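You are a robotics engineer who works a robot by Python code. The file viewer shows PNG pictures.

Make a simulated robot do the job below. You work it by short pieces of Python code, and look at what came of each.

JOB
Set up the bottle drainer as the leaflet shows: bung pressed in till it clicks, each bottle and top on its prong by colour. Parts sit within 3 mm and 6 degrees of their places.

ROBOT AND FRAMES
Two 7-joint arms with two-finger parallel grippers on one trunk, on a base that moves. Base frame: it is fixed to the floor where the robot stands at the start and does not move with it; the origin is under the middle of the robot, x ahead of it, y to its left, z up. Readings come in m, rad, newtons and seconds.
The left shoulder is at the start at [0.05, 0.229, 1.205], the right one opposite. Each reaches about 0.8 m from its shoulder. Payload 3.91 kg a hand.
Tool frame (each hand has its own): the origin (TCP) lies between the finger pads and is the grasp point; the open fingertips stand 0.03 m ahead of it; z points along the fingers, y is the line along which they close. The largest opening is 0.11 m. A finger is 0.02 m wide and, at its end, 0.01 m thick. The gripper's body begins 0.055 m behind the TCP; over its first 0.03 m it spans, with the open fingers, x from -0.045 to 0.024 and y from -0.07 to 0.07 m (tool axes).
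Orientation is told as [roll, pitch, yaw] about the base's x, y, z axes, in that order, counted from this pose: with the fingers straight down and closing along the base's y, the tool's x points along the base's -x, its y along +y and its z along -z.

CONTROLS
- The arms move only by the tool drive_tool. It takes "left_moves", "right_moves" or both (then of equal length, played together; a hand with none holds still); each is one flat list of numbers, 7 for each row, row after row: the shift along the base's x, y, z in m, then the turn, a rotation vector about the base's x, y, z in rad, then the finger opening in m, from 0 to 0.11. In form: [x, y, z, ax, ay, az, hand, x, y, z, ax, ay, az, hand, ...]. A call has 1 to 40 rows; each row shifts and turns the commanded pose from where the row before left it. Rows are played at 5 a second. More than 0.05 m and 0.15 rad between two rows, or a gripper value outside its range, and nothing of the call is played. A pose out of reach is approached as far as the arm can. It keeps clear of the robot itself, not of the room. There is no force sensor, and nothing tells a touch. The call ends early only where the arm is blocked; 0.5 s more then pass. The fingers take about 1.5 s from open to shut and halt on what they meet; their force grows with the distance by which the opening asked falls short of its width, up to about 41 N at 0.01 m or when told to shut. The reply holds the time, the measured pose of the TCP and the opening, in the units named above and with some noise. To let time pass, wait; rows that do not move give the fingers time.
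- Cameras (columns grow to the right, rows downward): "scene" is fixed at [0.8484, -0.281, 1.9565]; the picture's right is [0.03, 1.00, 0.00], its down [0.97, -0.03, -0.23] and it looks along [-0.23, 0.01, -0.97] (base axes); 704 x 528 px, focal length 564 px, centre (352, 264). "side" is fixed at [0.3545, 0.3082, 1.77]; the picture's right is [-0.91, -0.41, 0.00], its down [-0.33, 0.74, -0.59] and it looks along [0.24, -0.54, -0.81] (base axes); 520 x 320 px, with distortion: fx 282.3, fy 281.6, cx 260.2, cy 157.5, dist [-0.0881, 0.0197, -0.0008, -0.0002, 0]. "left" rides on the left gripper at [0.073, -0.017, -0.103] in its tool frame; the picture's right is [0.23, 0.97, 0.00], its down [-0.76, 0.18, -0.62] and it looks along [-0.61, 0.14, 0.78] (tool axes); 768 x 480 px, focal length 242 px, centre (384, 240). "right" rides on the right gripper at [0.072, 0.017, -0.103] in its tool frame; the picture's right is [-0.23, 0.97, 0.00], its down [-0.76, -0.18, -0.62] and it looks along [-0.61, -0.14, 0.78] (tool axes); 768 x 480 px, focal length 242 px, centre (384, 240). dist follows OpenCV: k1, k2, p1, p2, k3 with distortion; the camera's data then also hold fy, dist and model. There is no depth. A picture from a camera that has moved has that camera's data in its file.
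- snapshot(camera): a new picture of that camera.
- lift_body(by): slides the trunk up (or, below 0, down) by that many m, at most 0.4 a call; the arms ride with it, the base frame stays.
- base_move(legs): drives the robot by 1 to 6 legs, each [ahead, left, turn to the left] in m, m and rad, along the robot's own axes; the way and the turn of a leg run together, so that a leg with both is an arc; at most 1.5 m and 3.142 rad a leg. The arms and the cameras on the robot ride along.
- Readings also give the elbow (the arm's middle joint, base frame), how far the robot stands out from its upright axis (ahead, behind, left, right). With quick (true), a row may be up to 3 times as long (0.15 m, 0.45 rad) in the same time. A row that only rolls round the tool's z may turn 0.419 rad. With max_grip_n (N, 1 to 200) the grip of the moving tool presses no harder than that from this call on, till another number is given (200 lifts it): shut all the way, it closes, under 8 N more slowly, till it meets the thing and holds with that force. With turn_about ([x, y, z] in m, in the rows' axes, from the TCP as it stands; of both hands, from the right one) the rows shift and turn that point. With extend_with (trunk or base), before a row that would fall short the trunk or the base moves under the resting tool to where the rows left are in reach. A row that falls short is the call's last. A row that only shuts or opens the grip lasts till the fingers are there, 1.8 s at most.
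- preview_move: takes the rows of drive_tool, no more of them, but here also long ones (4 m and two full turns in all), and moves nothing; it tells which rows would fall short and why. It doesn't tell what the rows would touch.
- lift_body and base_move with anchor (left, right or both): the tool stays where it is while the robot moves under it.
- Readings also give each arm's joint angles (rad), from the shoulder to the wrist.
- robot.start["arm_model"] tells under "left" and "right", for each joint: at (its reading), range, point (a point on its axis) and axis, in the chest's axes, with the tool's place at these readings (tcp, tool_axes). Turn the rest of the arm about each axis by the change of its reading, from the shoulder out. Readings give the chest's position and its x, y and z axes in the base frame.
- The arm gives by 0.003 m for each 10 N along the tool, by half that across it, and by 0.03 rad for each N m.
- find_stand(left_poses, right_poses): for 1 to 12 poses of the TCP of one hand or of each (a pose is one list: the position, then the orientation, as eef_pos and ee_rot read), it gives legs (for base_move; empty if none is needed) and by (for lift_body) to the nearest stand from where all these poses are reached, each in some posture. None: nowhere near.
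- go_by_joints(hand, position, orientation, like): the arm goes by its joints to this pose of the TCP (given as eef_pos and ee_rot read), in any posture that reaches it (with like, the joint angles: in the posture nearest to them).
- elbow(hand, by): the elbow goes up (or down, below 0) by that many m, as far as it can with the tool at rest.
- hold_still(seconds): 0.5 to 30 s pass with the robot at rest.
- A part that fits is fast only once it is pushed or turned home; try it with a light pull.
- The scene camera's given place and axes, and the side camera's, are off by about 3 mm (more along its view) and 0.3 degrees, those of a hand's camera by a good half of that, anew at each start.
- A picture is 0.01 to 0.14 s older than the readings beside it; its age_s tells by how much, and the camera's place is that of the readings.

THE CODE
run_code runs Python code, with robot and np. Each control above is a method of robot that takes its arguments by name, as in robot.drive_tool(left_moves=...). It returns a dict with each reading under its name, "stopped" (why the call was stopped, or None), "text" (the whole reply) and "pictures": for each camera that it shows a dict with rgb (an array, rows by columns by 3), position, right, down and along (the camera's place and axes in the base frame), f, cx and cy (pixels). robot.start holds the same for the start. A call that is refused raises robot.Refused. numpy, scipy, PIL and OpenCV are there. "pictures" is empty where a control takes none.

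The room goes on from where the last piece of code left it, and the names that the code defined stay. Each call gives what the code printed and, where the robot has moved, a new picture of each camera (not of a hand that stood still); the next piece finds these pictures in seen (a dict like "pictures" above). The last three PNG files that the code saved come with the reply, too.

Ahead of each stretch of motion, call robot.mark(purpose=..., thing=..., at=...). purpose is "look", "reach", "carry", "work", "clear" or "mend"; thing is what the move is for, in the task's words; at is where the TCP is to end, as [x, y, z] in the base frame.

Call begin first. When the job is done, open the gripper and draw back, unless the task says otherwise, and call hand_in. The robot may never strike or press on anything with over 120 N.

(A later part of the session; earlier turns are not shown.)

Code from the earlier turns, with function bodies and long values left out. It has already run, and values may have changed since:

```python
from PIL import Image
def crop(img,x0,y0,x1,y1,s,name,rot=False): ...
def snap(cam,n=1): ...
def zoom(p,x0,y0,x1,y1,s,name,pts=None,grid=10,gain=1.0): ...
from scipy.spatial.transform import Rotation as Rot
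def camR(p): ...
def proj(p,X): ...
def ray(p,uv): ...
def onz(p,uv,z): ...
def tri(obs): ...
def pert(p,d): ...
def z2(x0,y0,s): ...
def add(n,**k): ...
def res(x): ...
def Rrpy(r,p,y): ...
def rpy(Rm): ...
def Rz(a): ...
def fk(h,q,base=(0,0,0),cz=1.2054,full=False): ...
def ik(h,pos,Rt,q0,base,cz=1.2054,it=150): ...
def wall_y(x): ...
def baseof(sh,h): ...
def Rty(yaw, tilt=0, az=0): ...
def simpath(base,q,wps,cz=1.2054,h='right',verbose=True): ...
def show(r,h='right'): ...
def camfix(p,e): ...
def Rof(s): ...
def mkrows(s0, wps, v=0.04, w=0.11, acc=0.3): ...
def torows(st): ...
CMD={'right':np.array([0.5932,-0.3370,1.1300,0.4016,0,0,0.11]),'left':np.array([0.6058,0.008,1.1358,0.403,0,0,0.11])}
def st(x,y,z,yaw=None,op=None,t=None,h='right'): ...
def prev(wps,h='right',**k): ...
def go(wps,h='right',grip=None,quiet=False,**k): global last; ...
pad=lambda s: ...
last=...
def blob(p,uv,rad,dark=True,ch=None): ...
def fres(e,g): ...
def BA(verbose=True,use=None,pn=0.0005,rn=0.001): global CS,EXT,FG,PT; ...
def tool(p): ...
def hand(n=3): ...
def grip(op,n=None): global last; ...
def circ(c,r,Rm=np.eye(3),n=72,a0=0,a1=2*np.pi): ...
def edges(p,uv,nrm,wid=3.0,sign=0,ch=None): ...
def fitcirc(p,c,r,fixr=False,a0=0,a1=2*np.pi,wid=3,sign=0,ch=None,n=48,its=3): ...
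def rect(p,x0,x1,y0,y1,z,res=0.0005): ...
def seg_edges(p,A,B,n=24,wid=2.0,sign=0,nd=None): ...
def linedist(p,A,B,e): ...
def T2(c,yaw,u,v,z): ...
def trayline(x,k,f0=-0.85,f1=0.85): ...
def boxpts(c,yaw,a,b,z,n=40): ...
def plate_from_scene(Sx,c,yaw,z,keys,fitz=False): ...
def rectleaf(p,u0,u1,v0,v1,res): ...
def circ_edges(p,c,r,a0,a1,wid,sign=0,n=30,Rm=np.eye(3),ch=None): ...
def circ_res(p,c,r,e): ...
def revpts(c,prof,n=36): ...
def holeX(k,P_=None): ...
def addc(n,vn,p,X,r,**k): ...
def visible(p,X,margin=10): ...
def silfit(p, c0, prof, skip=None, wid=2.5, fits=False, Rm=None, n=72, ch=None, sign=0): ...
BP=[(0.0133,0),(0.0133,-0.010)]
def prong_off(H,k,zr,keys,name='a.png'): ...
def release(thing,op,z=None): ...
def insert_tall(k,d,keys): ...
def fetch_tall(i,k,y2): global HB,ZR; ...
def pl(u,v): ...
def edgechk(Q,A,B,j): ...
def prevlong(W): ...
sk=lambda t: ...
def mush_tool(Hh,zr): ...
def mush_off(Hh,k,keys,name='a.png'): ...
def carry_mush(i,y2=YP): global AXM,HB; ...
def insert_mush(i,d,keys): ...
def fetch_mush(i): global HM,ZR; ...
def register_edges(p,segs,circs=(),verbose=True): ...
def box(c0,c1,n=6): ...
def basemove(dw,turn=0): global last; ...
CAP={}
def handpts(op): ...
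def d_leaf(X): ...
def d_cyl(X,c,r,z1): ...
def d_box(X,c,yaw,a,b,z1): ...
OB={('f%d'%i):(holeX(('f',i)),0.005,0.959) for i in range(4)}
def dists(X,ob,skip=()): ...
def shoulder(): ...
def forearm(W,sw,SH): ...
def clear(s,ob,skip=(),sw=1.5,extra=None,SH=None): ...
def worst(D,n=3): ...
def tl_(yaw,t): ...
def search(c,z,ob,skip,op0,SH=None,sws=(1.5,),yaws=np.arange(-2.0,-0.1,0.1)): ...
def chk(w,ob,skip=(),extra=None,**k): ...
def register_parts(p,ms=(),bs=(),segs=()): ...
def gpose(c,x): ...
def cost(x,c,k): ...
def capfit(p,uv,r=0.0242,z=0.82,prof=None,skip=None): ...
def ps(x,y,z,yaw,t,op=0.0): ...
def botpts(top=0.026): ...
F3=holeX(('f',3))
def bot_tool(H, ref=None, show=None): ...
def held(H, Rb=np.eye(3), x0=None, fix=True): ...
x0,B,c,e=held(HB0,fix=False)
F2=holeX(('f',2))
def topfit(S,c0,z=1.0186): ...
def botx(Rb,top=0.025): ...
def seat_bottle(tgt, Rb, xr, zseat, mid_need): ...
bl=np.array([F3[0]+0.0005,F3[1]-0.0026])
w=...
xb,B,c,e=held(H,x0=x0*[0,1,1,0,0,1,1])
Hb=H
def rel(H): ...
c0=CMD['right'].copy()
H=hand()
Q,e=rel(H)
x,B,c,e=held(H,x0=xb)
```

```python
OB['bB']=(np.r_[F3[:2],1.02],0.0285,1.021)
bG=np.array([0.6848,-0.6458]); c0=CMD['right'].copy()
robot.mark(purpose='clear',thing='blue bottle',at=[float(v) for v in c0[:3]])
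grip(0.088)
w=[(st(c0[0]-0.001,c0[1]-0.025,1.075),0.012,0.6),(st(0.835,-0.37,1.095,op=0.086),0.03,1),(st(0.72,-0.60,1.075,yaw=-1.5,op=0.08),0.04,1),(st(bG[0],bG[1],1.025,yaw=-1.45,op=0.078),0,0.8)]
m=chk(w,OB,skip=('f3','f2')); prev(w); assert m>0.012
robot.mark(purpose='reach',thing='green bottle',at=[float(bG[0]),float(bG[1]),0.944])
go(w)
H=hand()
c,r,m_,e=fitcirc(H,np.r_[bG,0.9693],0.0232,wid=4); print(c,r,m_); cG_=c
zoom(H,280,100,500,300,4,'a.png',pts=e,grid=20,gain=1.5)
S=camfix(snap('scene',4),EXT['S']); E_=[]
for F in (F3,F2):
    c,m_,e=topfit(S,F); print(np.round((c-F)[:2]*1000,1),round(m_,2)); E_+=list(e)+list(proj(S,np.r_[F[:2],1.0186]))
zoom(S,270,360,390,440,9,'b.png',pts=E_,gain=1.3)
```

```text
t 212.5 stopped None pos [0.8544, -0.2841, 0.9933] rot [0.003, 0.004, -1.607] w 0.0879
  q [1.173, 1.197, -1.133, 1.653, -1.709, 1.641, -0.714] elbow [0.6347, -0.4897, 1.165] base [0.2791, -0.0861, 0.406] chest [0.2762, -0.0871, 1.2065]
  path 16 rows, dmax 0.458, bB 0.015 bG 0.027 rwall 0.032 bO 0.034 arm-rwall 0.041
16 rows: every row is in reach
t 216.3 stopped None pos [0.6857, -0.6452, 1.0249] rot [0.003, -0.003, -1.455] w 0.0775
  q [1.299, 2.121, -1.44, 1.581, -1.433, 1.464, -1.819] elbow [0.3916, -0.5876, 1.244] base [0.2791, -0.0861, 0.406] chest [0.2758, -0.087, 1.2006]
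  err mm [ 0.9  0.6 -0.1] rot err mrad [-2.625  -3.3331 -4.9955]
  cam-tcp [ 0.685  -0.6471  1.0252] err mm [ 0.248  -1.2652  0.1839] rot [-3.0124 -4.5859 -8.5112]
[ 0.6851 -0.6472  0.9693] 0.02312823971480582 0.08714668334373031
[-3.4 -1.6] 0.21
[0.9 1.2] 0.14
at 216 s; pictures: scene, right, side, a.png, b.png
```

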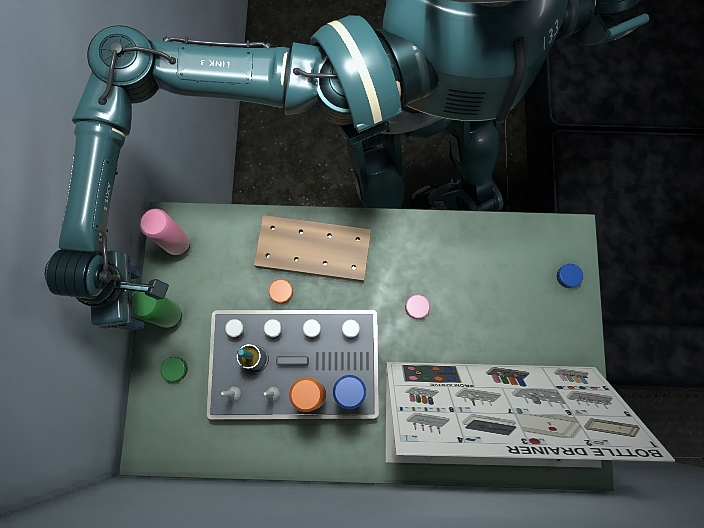

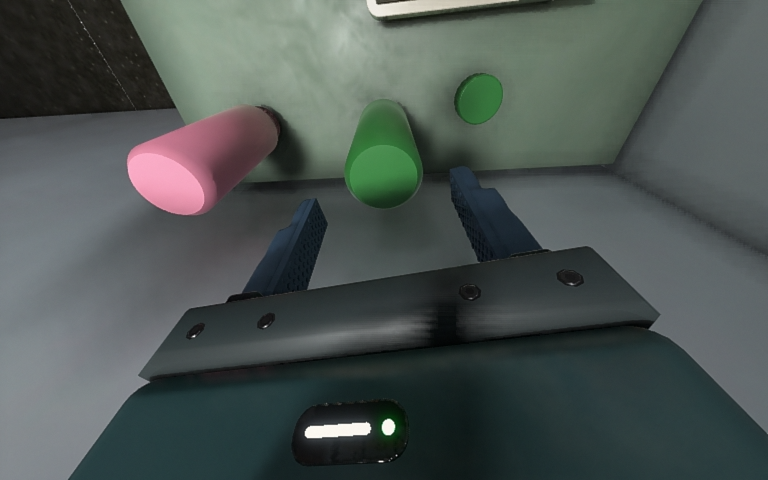

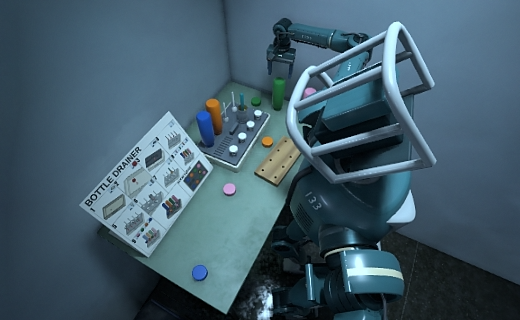

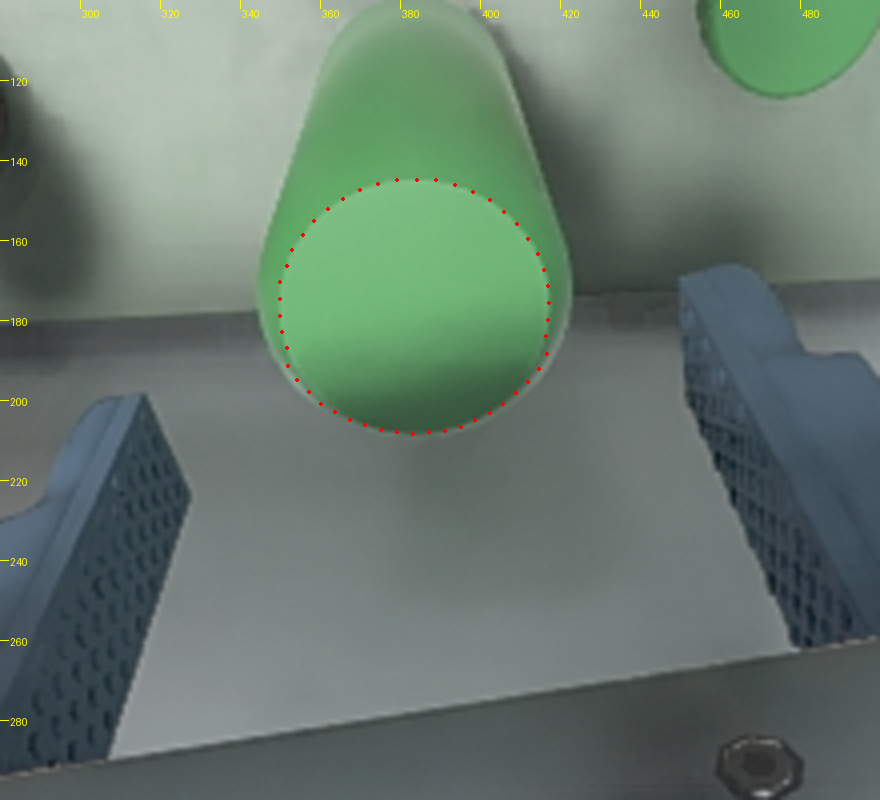

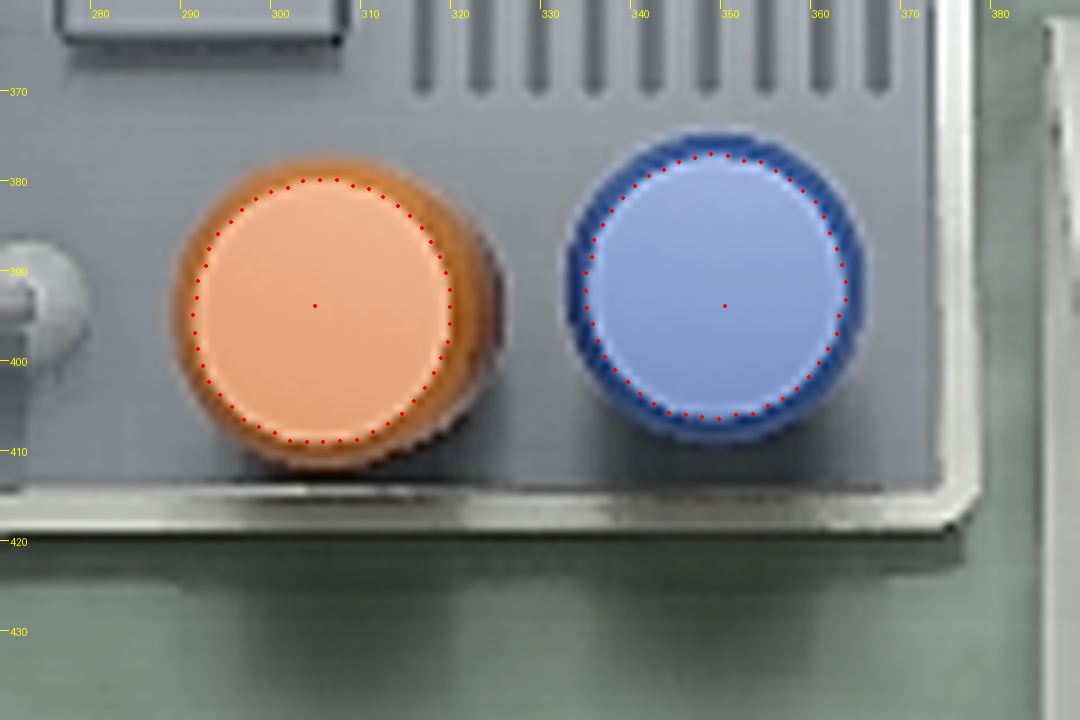

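```python
er=np.array([0.0004,-0.0009,0.0])
go([(st(cG_[0]-er[0],cG_[1]-er[1],0.9445,op=0.068),0,0.6)])
p=camfix(snap('scene',1),EXT['S']); c,m_,e=topfit(p,F3); print('blue',np.round((c-F3)[:2]*1000,1),round(m_,2))
grip(0.0,20)
H=hand(); HG0=H
xG,B,c,e=held(H,x0=x0*[1,1,1,0,0,1,1]); print('top',c,'axis',B[:,2])
zoom(H,250,60,530,320,3,'a.png',pts=e,grid=20,gain=1.5)
for i in range(3):
    p=camfix(snap('scene',1),EXT['S']); print([np.round((topfit(p,F)[0]-F)[:2]*1000,1) for F in (F3,F2)])
```

```text
t 218.2 stopped None pos [0.6851, -0.6455, 0.9426] rot [0.001, -0.001, -1.455] w 0.0676
  q [1.325, 2.061, -1.696, 1.555, -1.445, 1.23, -1.817] elbow [0.4052, -0.5912, 1.2339] base [0.2791, -0.0861, 0.406] chest [0.2751, -0.0873, 1.2008]
  err mm [ 0.4479  0.7771 -1.9   ] rot err mrad [-0.875  -1.111  -4.9995]
blue [-3.1 -1.1] 0.17
t 219.4 stopped None pos [0.6849, -0.645, 0.944] rot [0.001, -0.001, -1.455] w 0.0537
  q [1.325, 2.063, -1.696, 1.557, -1.443, 1.229, -1.817] elbow [0.4052, -0.5912, 1.2339] base [0.2791, -0.0861, 0.406] chest [0.2751, -0.0872, 1.2008]
  cam-tcp [ 0.6847 -0.6456  0.9438] err mm [ 0.0952  0.7176 -0.6751] rot [-2.0271 -2.8975 -8.871 ]
  held [ -0.8   0.  -25.5   4.2  -1.2  27.9 141.6] med 0.10
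top [ 0.6848 -0.6463  0.9693] axis [-0.0012 -0.0037 -1.    ]
[array([-3.1, -1.1]), array([0.9, 1.2])]
[array([-3.1, -1.1]), array([0.9, 1.2])]
[array([-3.1, -1.2]), array([0.9, 1.2])]
at 219 s; pictures: scene, right, side, a.png
```

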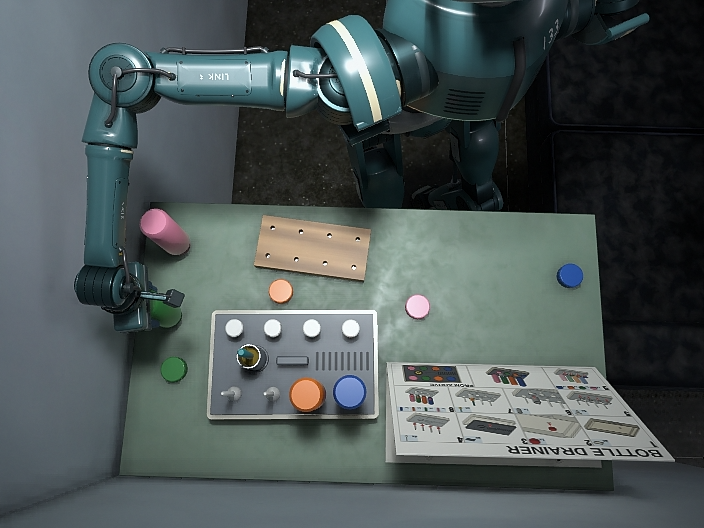

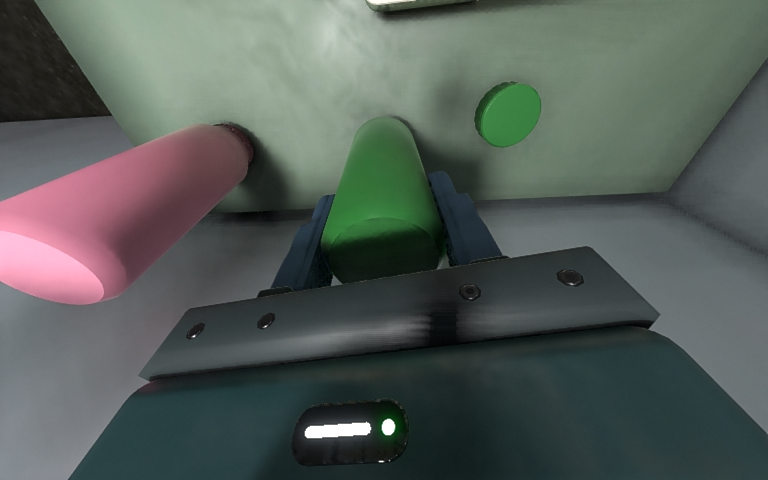

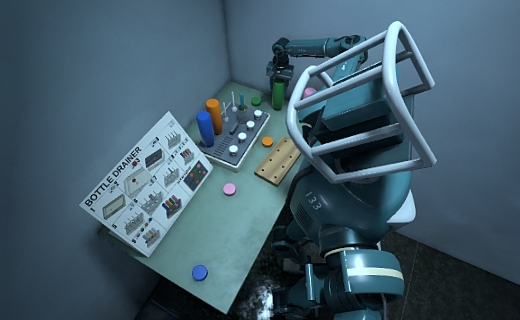

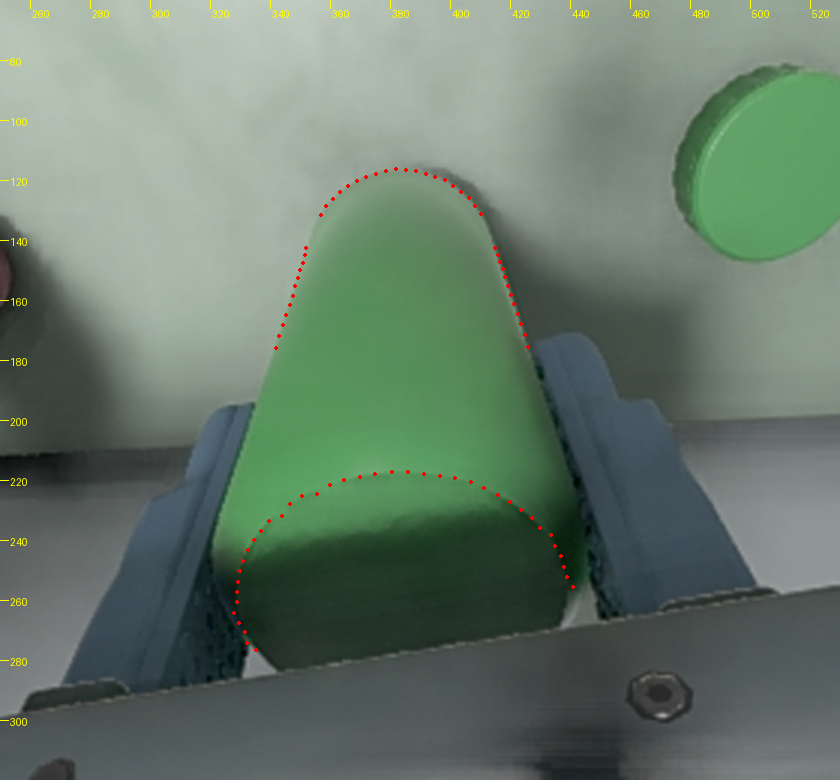

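```python
OB['bB']=(np.r_[F3[0]-0.003,F3[1]-0.001,1.02],0.0285,1.021)
F1=holeX(('f',1)); F0=holeX(('f',0))
def carry_chk(w,key,Rb=np.eye(3),op=0.054,pts=None,skip=()):
    o=CMD['right'][6]; CMD['right'][6]=op
    m=chk([(np.r_[a[:6],op],b_,c_) for a,b_,c_ in w],OB,skip=(key,)+tuple(skip),extra=botx(Rb) if pts is None else pts); CMD['right'][6]=o; prev(w); return m
c0=CMD['right'].copy()
w=[(st(c0[0]+0.002,c0[1]+0.003,1.03),0.04,0.9),(st(0.83,-0.585,1.13,yaw=-1.55),0.06,1),(st(F1[0]-0.0003,F1[1]-0.0003,1.123,yaw=-1.595),0,0.8)]
assert carry_chk(w,'bG')>0.012
robot.mark(purpose='carry',thing='green bottle onto its tall prong',at=[float(F1[0]),float(F1[1]),0.994])
go(w)
H=hand()
x1,B,c,e=held(H,x0=xG); neck=c+B[:,2]*0.17; print('top',c,'neck',neck,'axis',B[:,2],'prong',F1)
X=F1+[0,0,0.0101]; cc_,dr,m_,e2=silfit(H,X,BP,skip=lambda a:(10<a<170)); print('collar',cc_,m_)
zoom(H,300,20,470,160,6,'a.png',pts=np.vstack([e,e2]),grid=20,gain=1.3)
```

```text
path 14 rows, dmax 0.517, bO 0.018 f1 0.019 f0 0.021 brush 0.029 rwall 0.032
14 rows: every row is in reach
t 222.7 stopped None pos [0.8487, -0.4313, 1.1229] rot [-0.001, -0.001, -1.601] w 0.0534
  q [1.257, 1.412, -0.86, 1.492, -1.658, 1.965, -1.093] elbow [0.5869, -0.5338, 1.1984] base [0.2791, -0.0861, 0.406] chest [0.2745, -0.0869, 1.205]
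  err mm [ 0.2881  0.1039 -0.1   ] rot err mrad [-0.9724  1.0268 -6.0005]
  cam-tcp [ 0.8487 -0.4303  1.1228] err mm [ 0.303   1.0697 -0.2225] rot [-1.2583 -0.66   -8.6075]
  held [ -0.8   0.  -25.6   5.6  -1.2  27.9 141.6] med 0.14
top [ 0.8487 -0.4311  1.1484] neck [ 0.8478 -0.4315  0.9784] axis [-0.005  -0.0022 -1.    ] prong [ 0.8487 -0.4311  0.8493]
collar [ 0.8486 -0.4304  0.8594] 0.19395294977232425
at 223 s; pictures: scene, right, side, a.png
```

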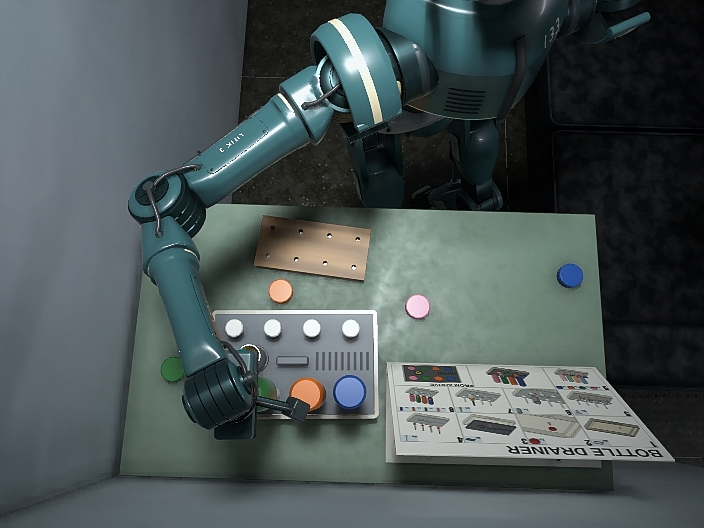

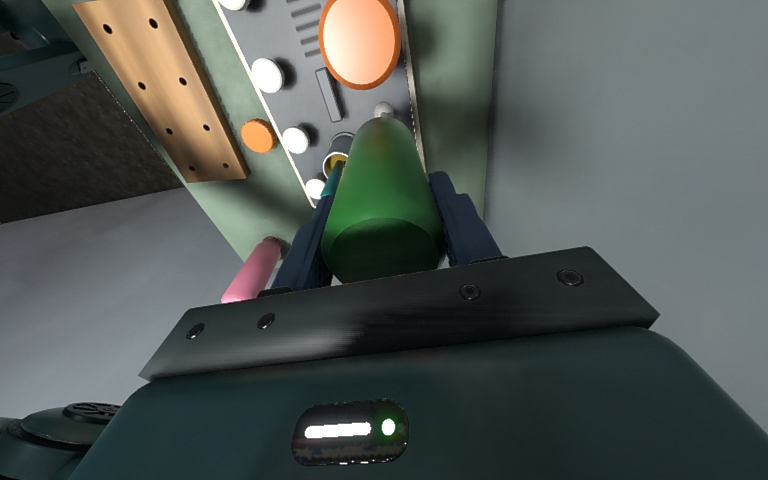

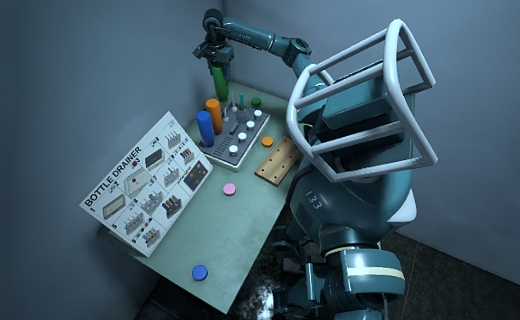

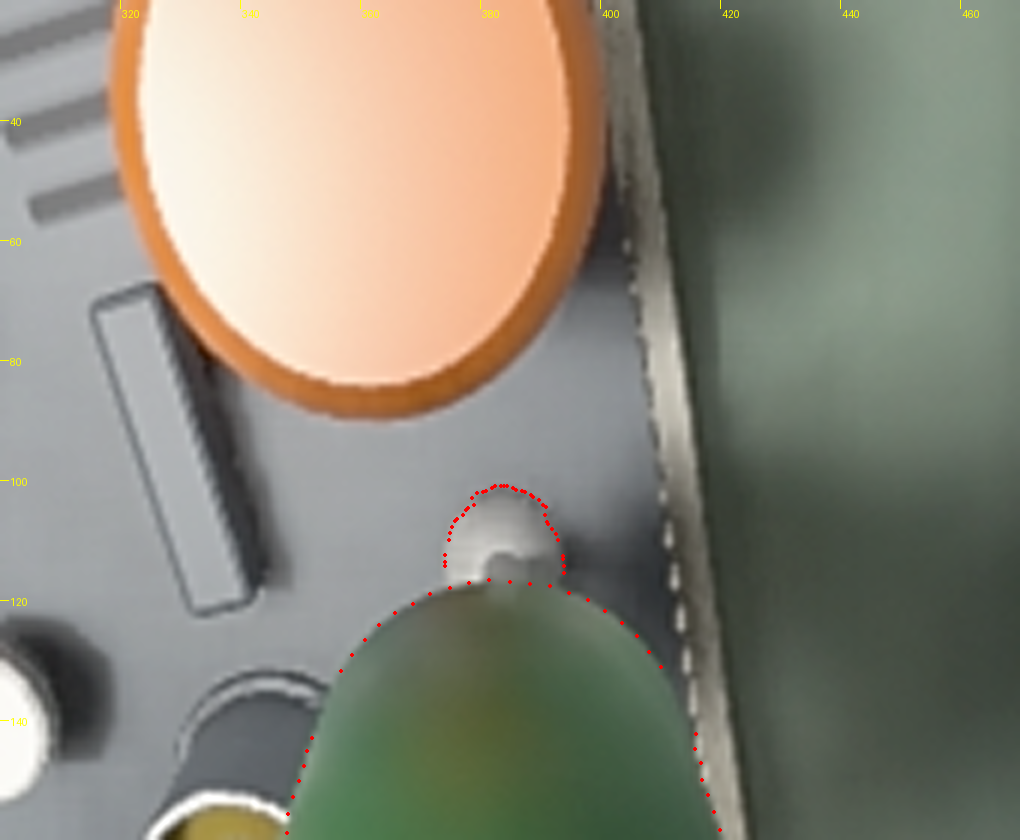

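```python
def seat2(tgt,Rb,xr,zseat,dx,dt=(0,0)):
    c0=CMD['right'].copy(); t=c0[4:6]+dt
    go([(st(c0[0]+dx[0],c0[1]+dx[1],c0[2]-0.02,t=t),0.008,0.6),(st(c0[0]+dx[0],c0[1]+dx[1],zseat+0.015,t=t),0,0.6)],quiet=True)
    H=hand(1); tp=(H['tp']+np.array(last['right_eef_pos']))/2
    mid=tp+H['tR']@Rb@(xr[:3]+0.085*Rot.from_rotvec([xr[3],xr[4],0]).apply([0,0,1.])); d=tgt-mid[:2]; print('  mid',mid,'trim',d*1000)
    assert np.abs(d).max()<0.003; d=np.where(np.abs(d)<0.0005,0,d*0.8)
    c0=CMD['right'].copy(); dz=zseat-tp[2]
    go([(st(c0[0]+d[0],c0[1]+d[1],c0[2]-0.005),0.002,0.25),(st(c0[0]+d[0],c0[1]+d[1],c0[2]+dz-0.0012),0,0.25)])
def toptool(H,c):
    a=np.arctan2(*((H['position']-c)[[1,0]])); c,r,m_,e=fitcirc(H,c,0.0232,fixr=True,a0=a-1.5,a1=a+1.5,wid=3); print('   top',c,'tool',np.round(H['tR'].T@(c-H['tp'])*1000,2),round(m_,2)); return c,e
seat2(np.array([0.8487,-0.4309]),np.eye(3),x1,0.9932,np.array([0.0003,0.0005]),(0,-0.003))
H=hand(1); c,e=toptool(H,np.r_[F1[:2],1.0185])
robot.mark(purpose='clear',thing='green bottle',at=[float(v) for v in CMD['right'][:3]])
grip(0.0,3)
H=hand(1); c,e=toptool(H,c)
grip(0.078)
for i in range(4):
    H=hand(1); c,e=toptool(H,c)
zoom(H,250,120,530,320,3,'a.png',pts=e,grid=20,gain=1.5)
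```

```text
cam-tcp [ 0.8494 -0.4306  1.0088] err mm [0.6825 0.3319 0.552 ] rot [-1.2158  1.105  -6.49  ]
  mid [ 0.8495 -0.4311  0.9489] trim [-0.7747  0.2231]
t 225.3 stopped None pos [0.8478, -0.4311, 0.9923] rot [0.0, -0.001, -1.601] w 0.0534
  q [0.979, 1.482, -1.0, 1.55, -1.623, 1.55, -1.082] elbow [0.5686, -0.5454, 1.191] base [0.2791, -0.0861, 0.406] chest [0.2742, -0.0867, 1.2051]
  err mm [-0.2922 -0.1961  0.376 ] rot err mrad [-0.9906  3.0272 -6.0015]
  cam-tcp [ 0.8488 -0.4314  0.9943] err mm [ 0.6802 -0.5368  2.3612] rot [-2.0284 -0.2312 -7.332 ]
   top [ 0.8485 -0.4329  1.0185] tool [ -1.5   -0.11 -24.21] 0.08
t 225.8 stopped None pos [0.8476, -0.431, 0.9922] rot [0.004, -0.001, -1.602] w 0.0539
  q [0.977, 1.484, -1.0, 1.553, -1.623, 1.548, -1.082] elbow [0.5697, -0.5447, 1.192] base [0.2791, -0.0861, 0.406] chest [0.2742, -0.0867, 1.205]
  cam-tcp [ 0.8486 -0.4315  0.9943] err mm [ 0.5324 -0.559   2.3488] rot [-2.1937 -1.5341 -7.0902]
   top [ 0.8483 -0.4329  1.0185] tool [ -1.49  -0.14 -24.23] 0.07
t 226.6 stopped None pos [0.8478, -0.4308, 0.9915] rot [0.004, -0.001, -1.602] w 0.0776
  q [0.976, 1.484, -1.002, 1.555, -1.623, 1.545, -1.08] elbow [0.5697, -0.5447, 1.192] base [0.2791, -0.0861, 0.406] chest [0.2745, -0.0868, 1.205]
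  cam-tcp [ 0.85   -0.4305  0.9914] err mm [ 1.8951  0.3556 -0.4871] rot [-1.1555  0.532  -7.4196]
   top [ 0.8488 -0.4328  1.0185] tool [ -2.34  -1.   -27.06] 0.42
  cam-tcp [ 0.8499 -0.4304  0.9914] err mm [ 1.8557  0.4635 -0.4854] rot [-1.0743  0.9364 -7.3864]
   top [ 0.8488 -0.4325  1.0185] tool [ -2.14  -1.06 -27.06] 0.33
  cam-tcp [ 0.85   -0.4304  0.9914] err mm [ 1.9439  0.4696 -0.4874] rot [-1.0226  1.024  -7.4244]
   top [ 0.8485 -0.4323  1.0185] tool [ -1.89  -1.46 -27.06] 0.37
  cam-tcp [ 0.85   -0.4304  0.9914] err mm [ 1.9439  0.4696 -0.4874] rot [-1.0226  1.024  -7.4244]
   top [ 0.8485 -0.4322  1.0185] tool [ -1.83  -1.46 -27.06] 0.34
at 227 s; pictures: scene, right, side, a.png
```

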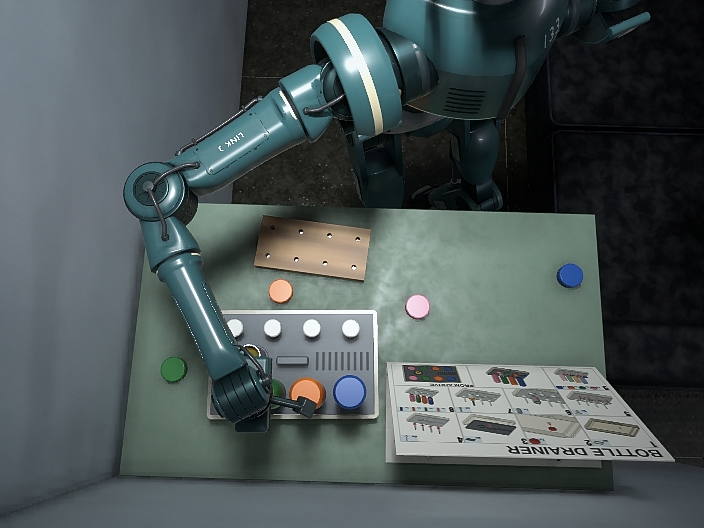

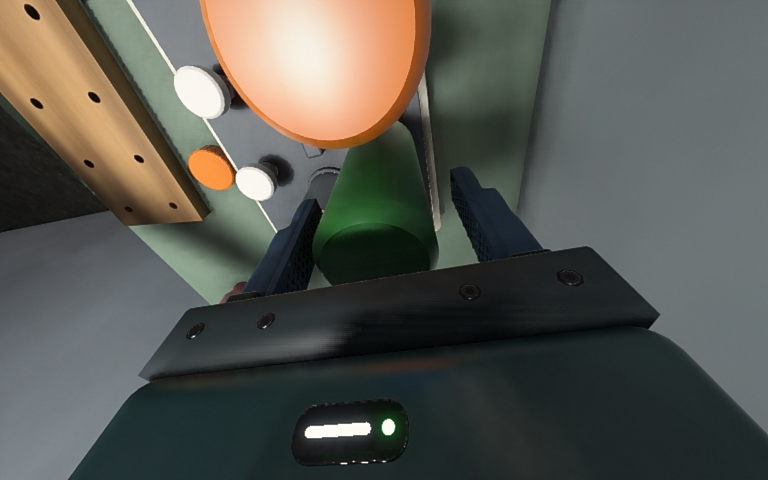

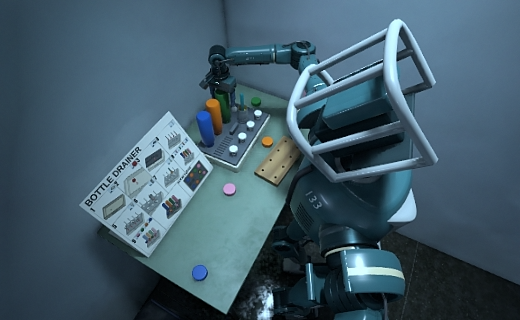

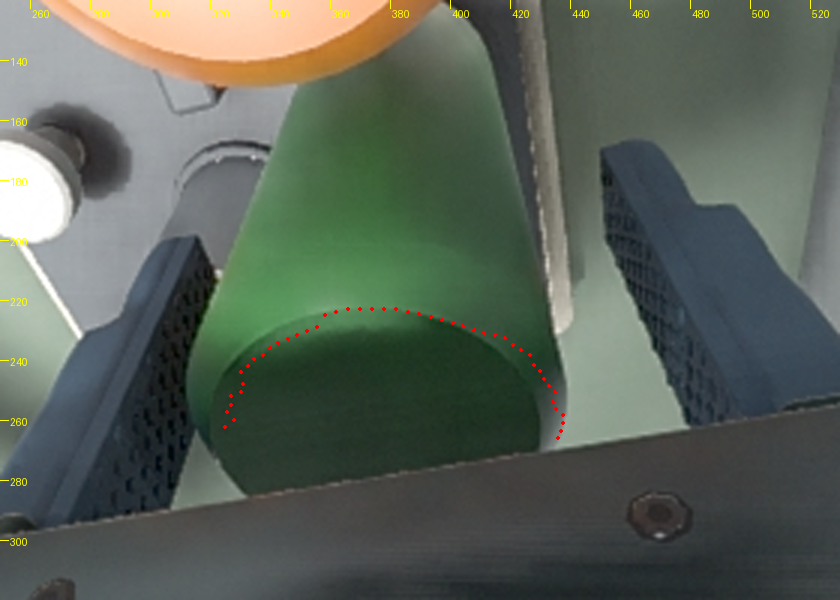

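```python
H=hand(3)
def toptool(H,c):
    a=np.arctan2(*((H['position']-c)[[1,0]]))
    for wid in (6,2): c,r,m_,e=fitcirc(H,c,0.0232,fixr=True,a0=a-1.5,a1=a+1.5,wid=wid)
    print('   top',c,'tool',np.round(H['tR'].T@(c-H['tp'])*1000,2),round(m_,2)); return c,e
c,e=toptool(H,np.r_[0.8455,-0.432,1.0185])
xx,B,c,e2=held(H,x0=[-0.001,-0.004,-0.0265,0.004,0,0.0279,0.1416]); print(c,B[:,2])
zoom(H,250,100,530,320,3,'a.png',pts=np.vstack([e,e2]),grid=20,gain=1.5)
S=camfix(snap('scene',4),EXT['S'])
c,dr,m_,e=capfit(S,(280.5,291)); print('orange top',c,m_); CAP['O']=c
c,dr,m_,e3=capfit(S,(417,306)); print('pink top',c,m_); CAP['P']=c
zoom(S,250,270,440,330,6,'b.png',pts=np.vstack([e,e3]))
print(last['text'])
```

```text
cam-tcp [ 0.85   -0.4304  0.9914] err mm [ 1.9439  0.4696 -0.4874] rot [-1.0226  1.024  -7.4244]
   top [ 0.8459 -0.4313  1.0185] tool [ -1.07  -4.03 -27.07] 0.07
  held [ -1.1  -3.9 -26.9 -20.4  -0.8  27.9 141.6] med 0.16
[ 0.846  -0.4314  1.0183] [ 0.0223 -0.0025 -0.9997]
orange top [ 0.6418 -0.4208  0.82  ] 0.2326836873778575
pink top [ 0.6828 -0.1401  0.82  ] 0.1755070582242979
clock: 226.6
left_eef_pos: [0.4029, 0.3784, 1.1024]
left_ee_rot: [0.0, -0.007, 1.095]
left_gripper_width: 0.1099
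left_joint angles: [2.112, 1.607, -1.777, 2.241, -1.377, 1.843, -1.787]
left_elbow: [0.1169, 0.4345, 1.205]
right_eef_pos: [0.8478, -0.4308, 0.9915]
right_ee_rot: [0.004, -0.001, -1.602]
right_gripper_width: 0.0776
right_joint angles: [0.976, 1.484, -1.002, 1.555, -1.623, 1.545, -1.08]
right_elbow: [0.5697, -0.5447, 1.192]
right joints allow a turn about the tool's z of: [4.014, -1.92]
trunk travel left (down, up): [-0.426, 0.077]
robot x, y, heading: [0.2791, -0.0861, 0.406]
stands out: [0.464, 0.295, 0.602, 0.594]
chest position: [0.2745, -0.0868, 1.205]
chest axes: [[0.9203, 0.3911, 0.0], [-0.3911, 0.9203, 0.0], [0.0, 0.0, 1.0]]
at 227 s; pictures: a.png, b.png
```

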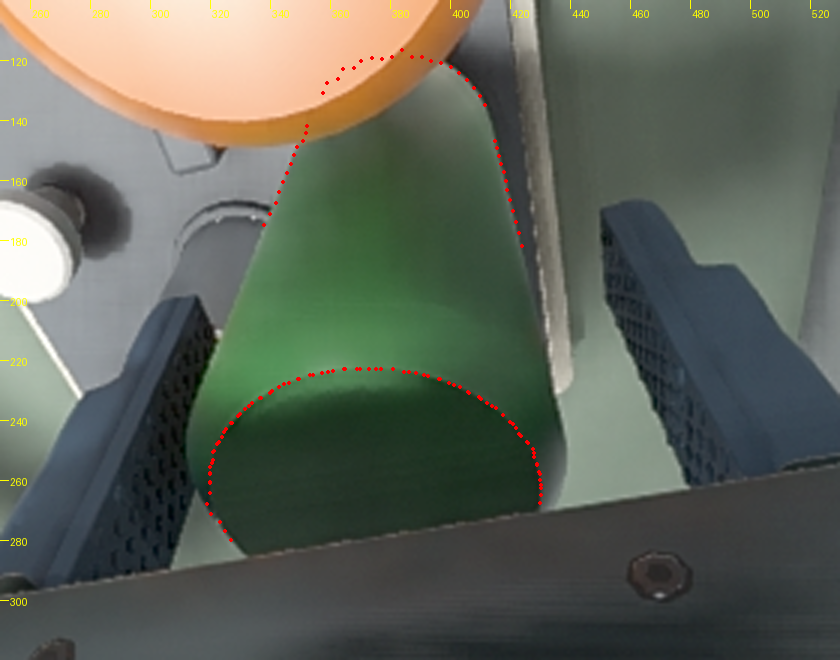

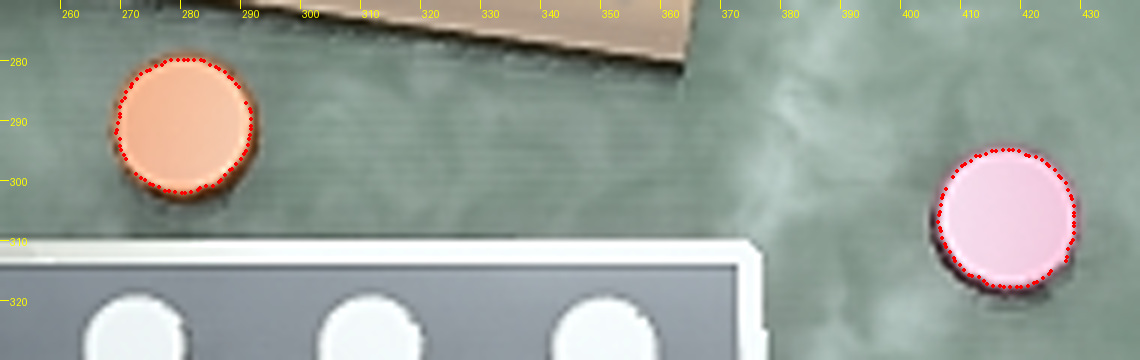

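```python
def watch(n=4,x_=None):
    for i in range(n):
        p=snap('right',1); H=camfix(p,EXT['R']); H['tp'],H['tR']=tool(p)
        best=None
        for y in(-0.004,0,0.004):
            c=H['tp']+H['tR']@[-0.001,y,-0.0265]; c[2]=1.0185; a=np.arctan2(*((H['position']-c)[[1,0]]))
            for wid in (6,2): c,r,m_,e=fitcirc(H,c,0.0232,fixr=True,a0=a-1.5,a1=a+1.5,wid=wid)
            if best is None or m_<best[0]: best=(m_,c)
        t=H['tR'].T@(best[1]-H['tp']); xx,B,c,e2=held(H,x0=np.r_[t,0.004+t[1]*3,0,0.0279,0.1416]); print('     top',c,'neck',c+0.17*B[:,2])
    return H,e2
robot.hold_still(seconds=1.0)
H,e=watch(5)
zoom(H,250,100,530,320,3,'a.png',pts=e,grid=20,gain=1.5)
```

```text
held [ -1.2  -1.3 -26.4  -3.9  -1.9  27.9 141.6] med 0.13
     top [ 0.8487 -0.4314  1.018 ] neck [ 0.8497 -0.4319  0.848 ]
  held [ -1.    0.3 -26.4   5.2  -2.7  27.9 141.6] med 0.16
     top [ 0.8503 -0.4313  1.018 ] neck [ 0.8499 -0.4318  0.848 ]
  held [ -0.9   0.4 -26.5   6.3  -1.4  27.9 141.6] med 0.16
     top [ 0.8504 -0.4312  1.0181] neck [ 0.8497 -0.4315  0.8481]
  held [ -1.    0.3 -26.3   6.   -0.9  27.9 141.6] med 0.12
     top [ 0.8503 -0.4313  1.0179] neck [ 0.8497 -0.4315  0.8479]
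  held [ -1.    0.3 -26.3   5.7  -2.   27.9 141.6] med 0.17
     top [ 0.8503 -0.4313  1.0179] neck [ 0.8498 -0.4318  0.8479]
at 228 s; pictures: scene, side, a.png
```

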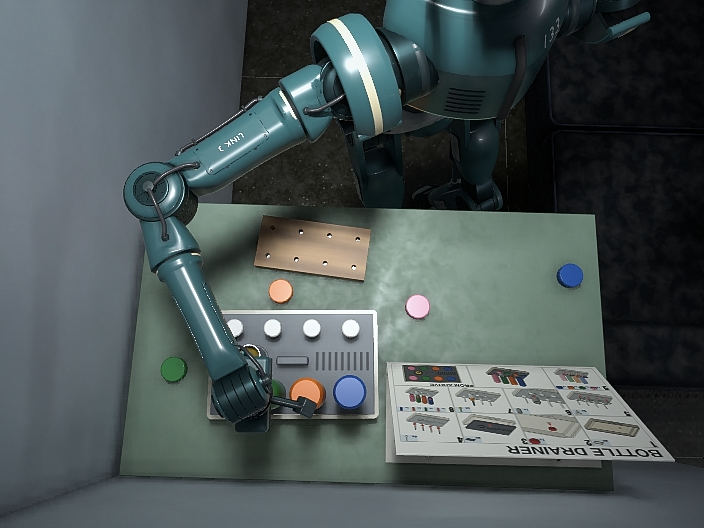

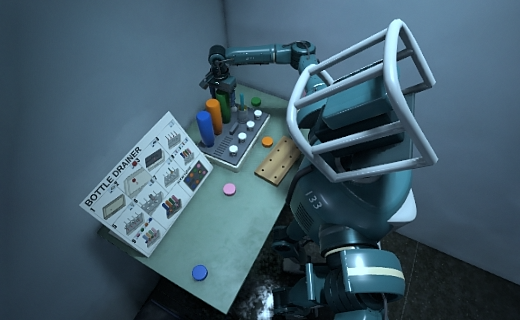

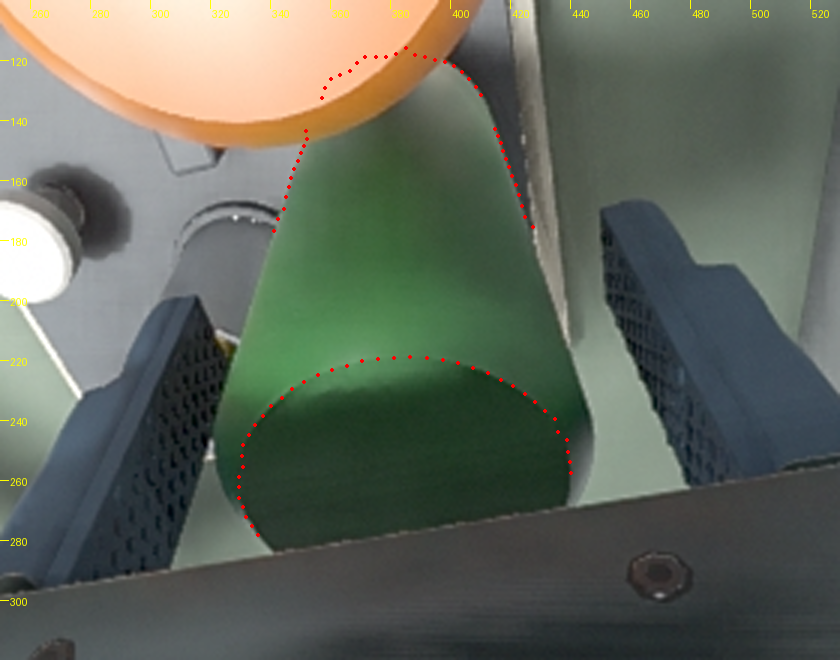

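```python
OB['bG']=(np.r_[F1[:2],1.02],0.0285,1.021); OB['cO']=(CAP['O'],0.025,0.821); OB['cP']=(CAP['P'],0.025,0.821)
bP=np.array([0.5355,-0.6338]); c0=CMD['right'].copy()
w=[(st(c0[0]+0.0005,c0[1]-0.01,1.08,op=0.082),0.015,0.65),(st(0.79,-0.49,1.095,t=(0,0)),0.04,1),(st(0.58,-0.615,1.07,yaw=-1.58,t=(0,0),op=0.08),0.03,1),(st(bP[0],bP[1],1.025,yaw=-1.58,t=(0,0),op=0.078),0,0.8)]
m=chk(w,OB,skip=('f3','f2','f1')); prev(w); assert m>0.008
robot.mark(purpose='reach',thing='pink bottle',at=[float(bP[0]),float(bP[1]),0.944])
go(w)
H=hand()
c,r,m_,e=fitcirc(H,np.r_[bP,0.9693],0.0232,wid=4); print(c,r,m_); cP_=c
zoom(H,280,100,500,300,4,'a.png',pts=e,grid=20,gain=1.5)
S=camfix(snap('scene',4),EXT['S']); E_=[]
for F in (F3,F2,F1):
    c,m_,e=topfit(S,F); print(np.round((c-F)[:2]*1000,1),round(m_,2)); E_+=list(e)+list(proj(S,np.r_[F[:2],1.0186]))
zoom(S,220,360,390,440,7,'b.png',pts=E_,gain=1.3)
```

```text
path 16 rows, dmax 0.470, bG 0.010 brush 0.020 bP 0.027 bO 0.033 rwall 0.037
16 rows: every row is in reach
t 232.2 stopped None pos [0.5353, -0.6339, 1.0262] rot [-0.001, 0.007, -1.591] w 0.079
  q [2.039, 2.562, -1.504, 1.939, -1.836, 2.009, -1.843] elbow [0.2795, -0.5346, 1.0925] base [0.2791, -0.0861, 0.406] chest [0.2745, -0.0868, 1.2052]
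  err mm [-0.2 -0.1  1.2] rot err mrad [  7.014    0.897  -10.9965]
  cam-tcp [ 0.5375 -0.6342  1.0266] err mm [ 1.9768 -0.3853  1.6301] rot [  5.4554   1.1052 -10.4467]
[ 0.537  -0.6341  0.9693] 0.023109995611028496 0.06305707742796166
[-3.1 -1.1] 0.17
[0.9 1.2] 0.13
[-0.   0.4] 0.16
at 232 s; pictures: scene, right, side, a.png, b.png
```

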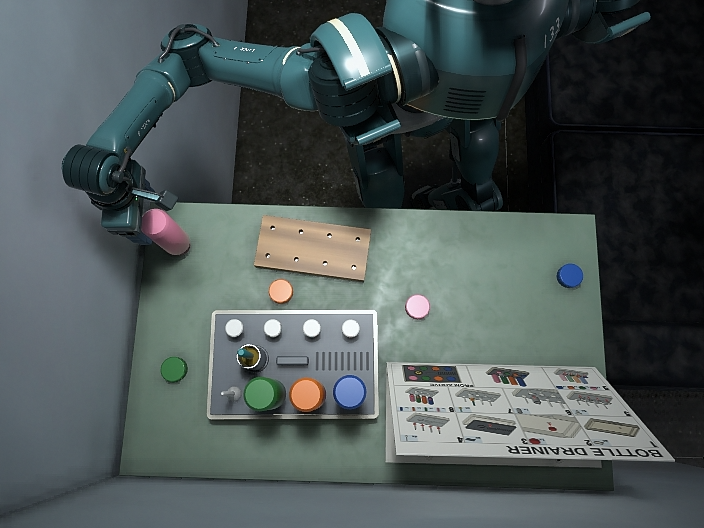

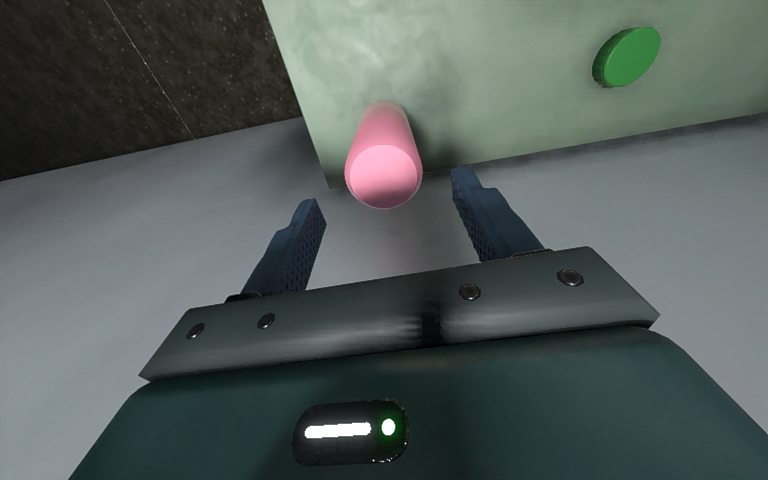

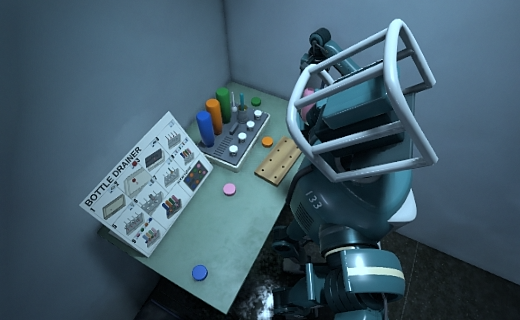

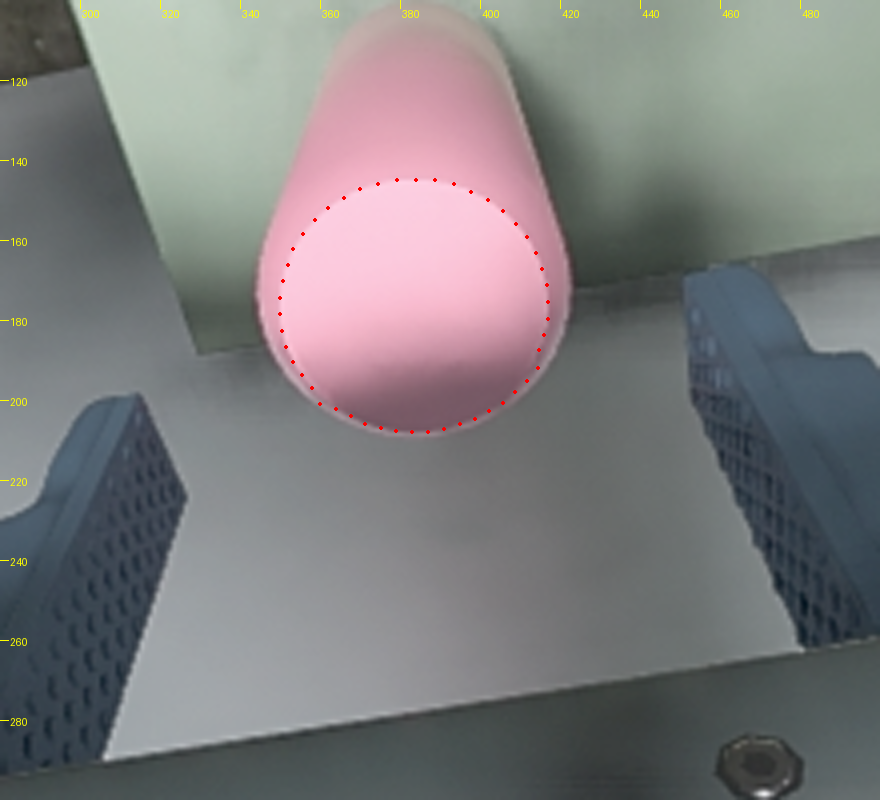

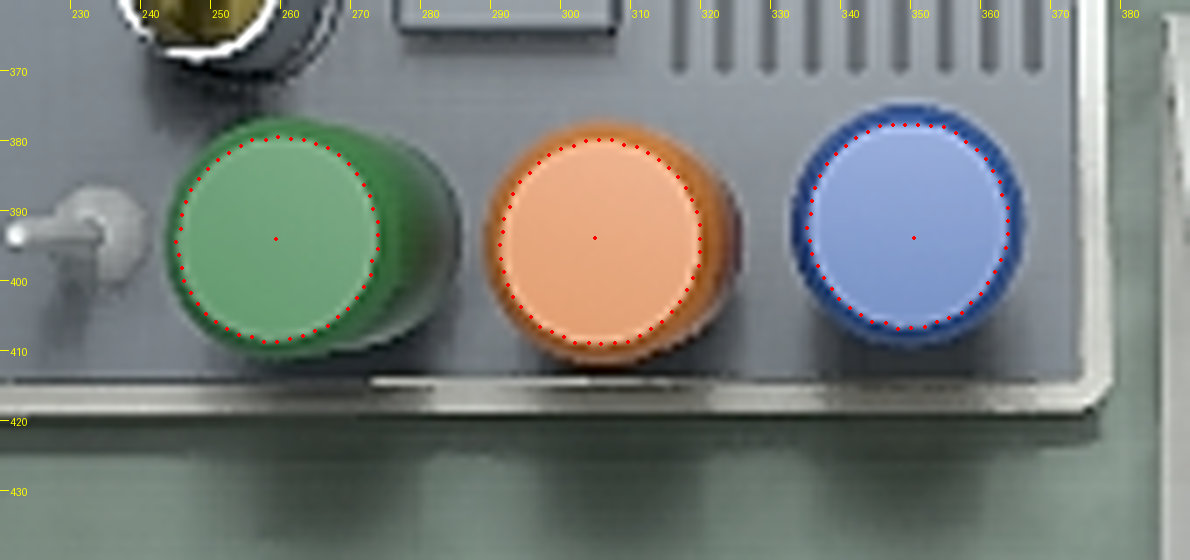

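```python
c0=CMD['right'].copy()
go([(st(c0[0]-0.0004,c0[1]-0.0003,0.9435,t=(-0.004,0),op=0.068),0,0.6)])
grip(0.0,10)
H=hand(); HP0=H
xP,B,c,e=held(H,x0=x0*[0,1,1,0,0,1,1]); print('top',c,'axis',B[:,2]); ZP0=(H['tp'][2]+last['right_eef_pos'][2])/2; print(ZP0)
zoom(H,250,60,530,320,3,'a.png',pts=e,grid=20,gain=1.0)
c0=CMD['right'].copy()
w=[(st(c0[0]+0.004,c0[1]+0.004,1.02),0.04,0.9),(st(0.70,-0.59,1.115),0.06,1),(st(0.83,-0.55,1.127,yaw=-1.5),0.03,0.9),(st(F0[0],F0[1],1.123,yaw=-1.47,t=(0,-0.002)),0,0.7)]
carry_chk(w,'bP')
for y in(-1.3,-1.4,-1.5,-1.6): print(y,worst(clear(ps(F0[0],F0[1],0.993,y,0,0.082),OB,skip=('f0','bP'))[0],4))
```

```text
t 232.8 stopped None pos [0.5354, -0.6339, 1.0262] rot [-0.002, 0.007, -1.591] w 0.0746
  q [2.037, 2.562, -1.504, 1.939, -1.834, 2.007, -1.841] elbow [0.2795, -0.5346, 1.0925] base [0.2791, -0.0861, 0.406] chest [0.2745, -0.0868, 1.2052]
  err mm [ 0.3  0.2 82.7] rot err mrad [ 11.0286   1.8749 -10.9968]
t 237.8 stopped None pos [0.5354, -0.6339, 1.0262] rot [-0.002, 0.007, -1.591] w 0.0001
  q [2.037, 2.562, -1.504, 1.939, -1.834, 2.007, -1.841] elbow [0.2795, -0.5346, 1.0925] base [0.2791, -0.0861, 0.406] chest [0.2745, -0.0868, 1.2052]
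  cam-tcp [ 0.5375 -0.6341  1.0267] err mm [ 2.3961 -0.0198 83.1681] rot [  9.1156   1.8425 -10.4762]
  held [ -1.6  -2.4 -18.5 -19.5  11.4  27.9 141.6] med 0.43
top [ 0.5351 -0.6357  1.0451] axis [ 0.0179  0.0162 -0.9997]
1.026434058794893
  path 15 rows, dmax 0.507, bG 0.018 f0 0.020 rwall 0.036 brush 0.042 arm-rwall 0.045
15 rows: every row is in reach
-1.3 bG 0.033 brush 0.038 cup 0.045 f1 0.059
-1.4 brush 0.032 bG 0.034 cup 0.042 f1 0.063
-1.5 brush 0.027 bG 0.035 cup 0.041 f1 0.067
-1.6 brush 0.022 bG 0.034 cup 0.040 f1 0.071
at 238 s; pictures: scene, right, side, a.png
```

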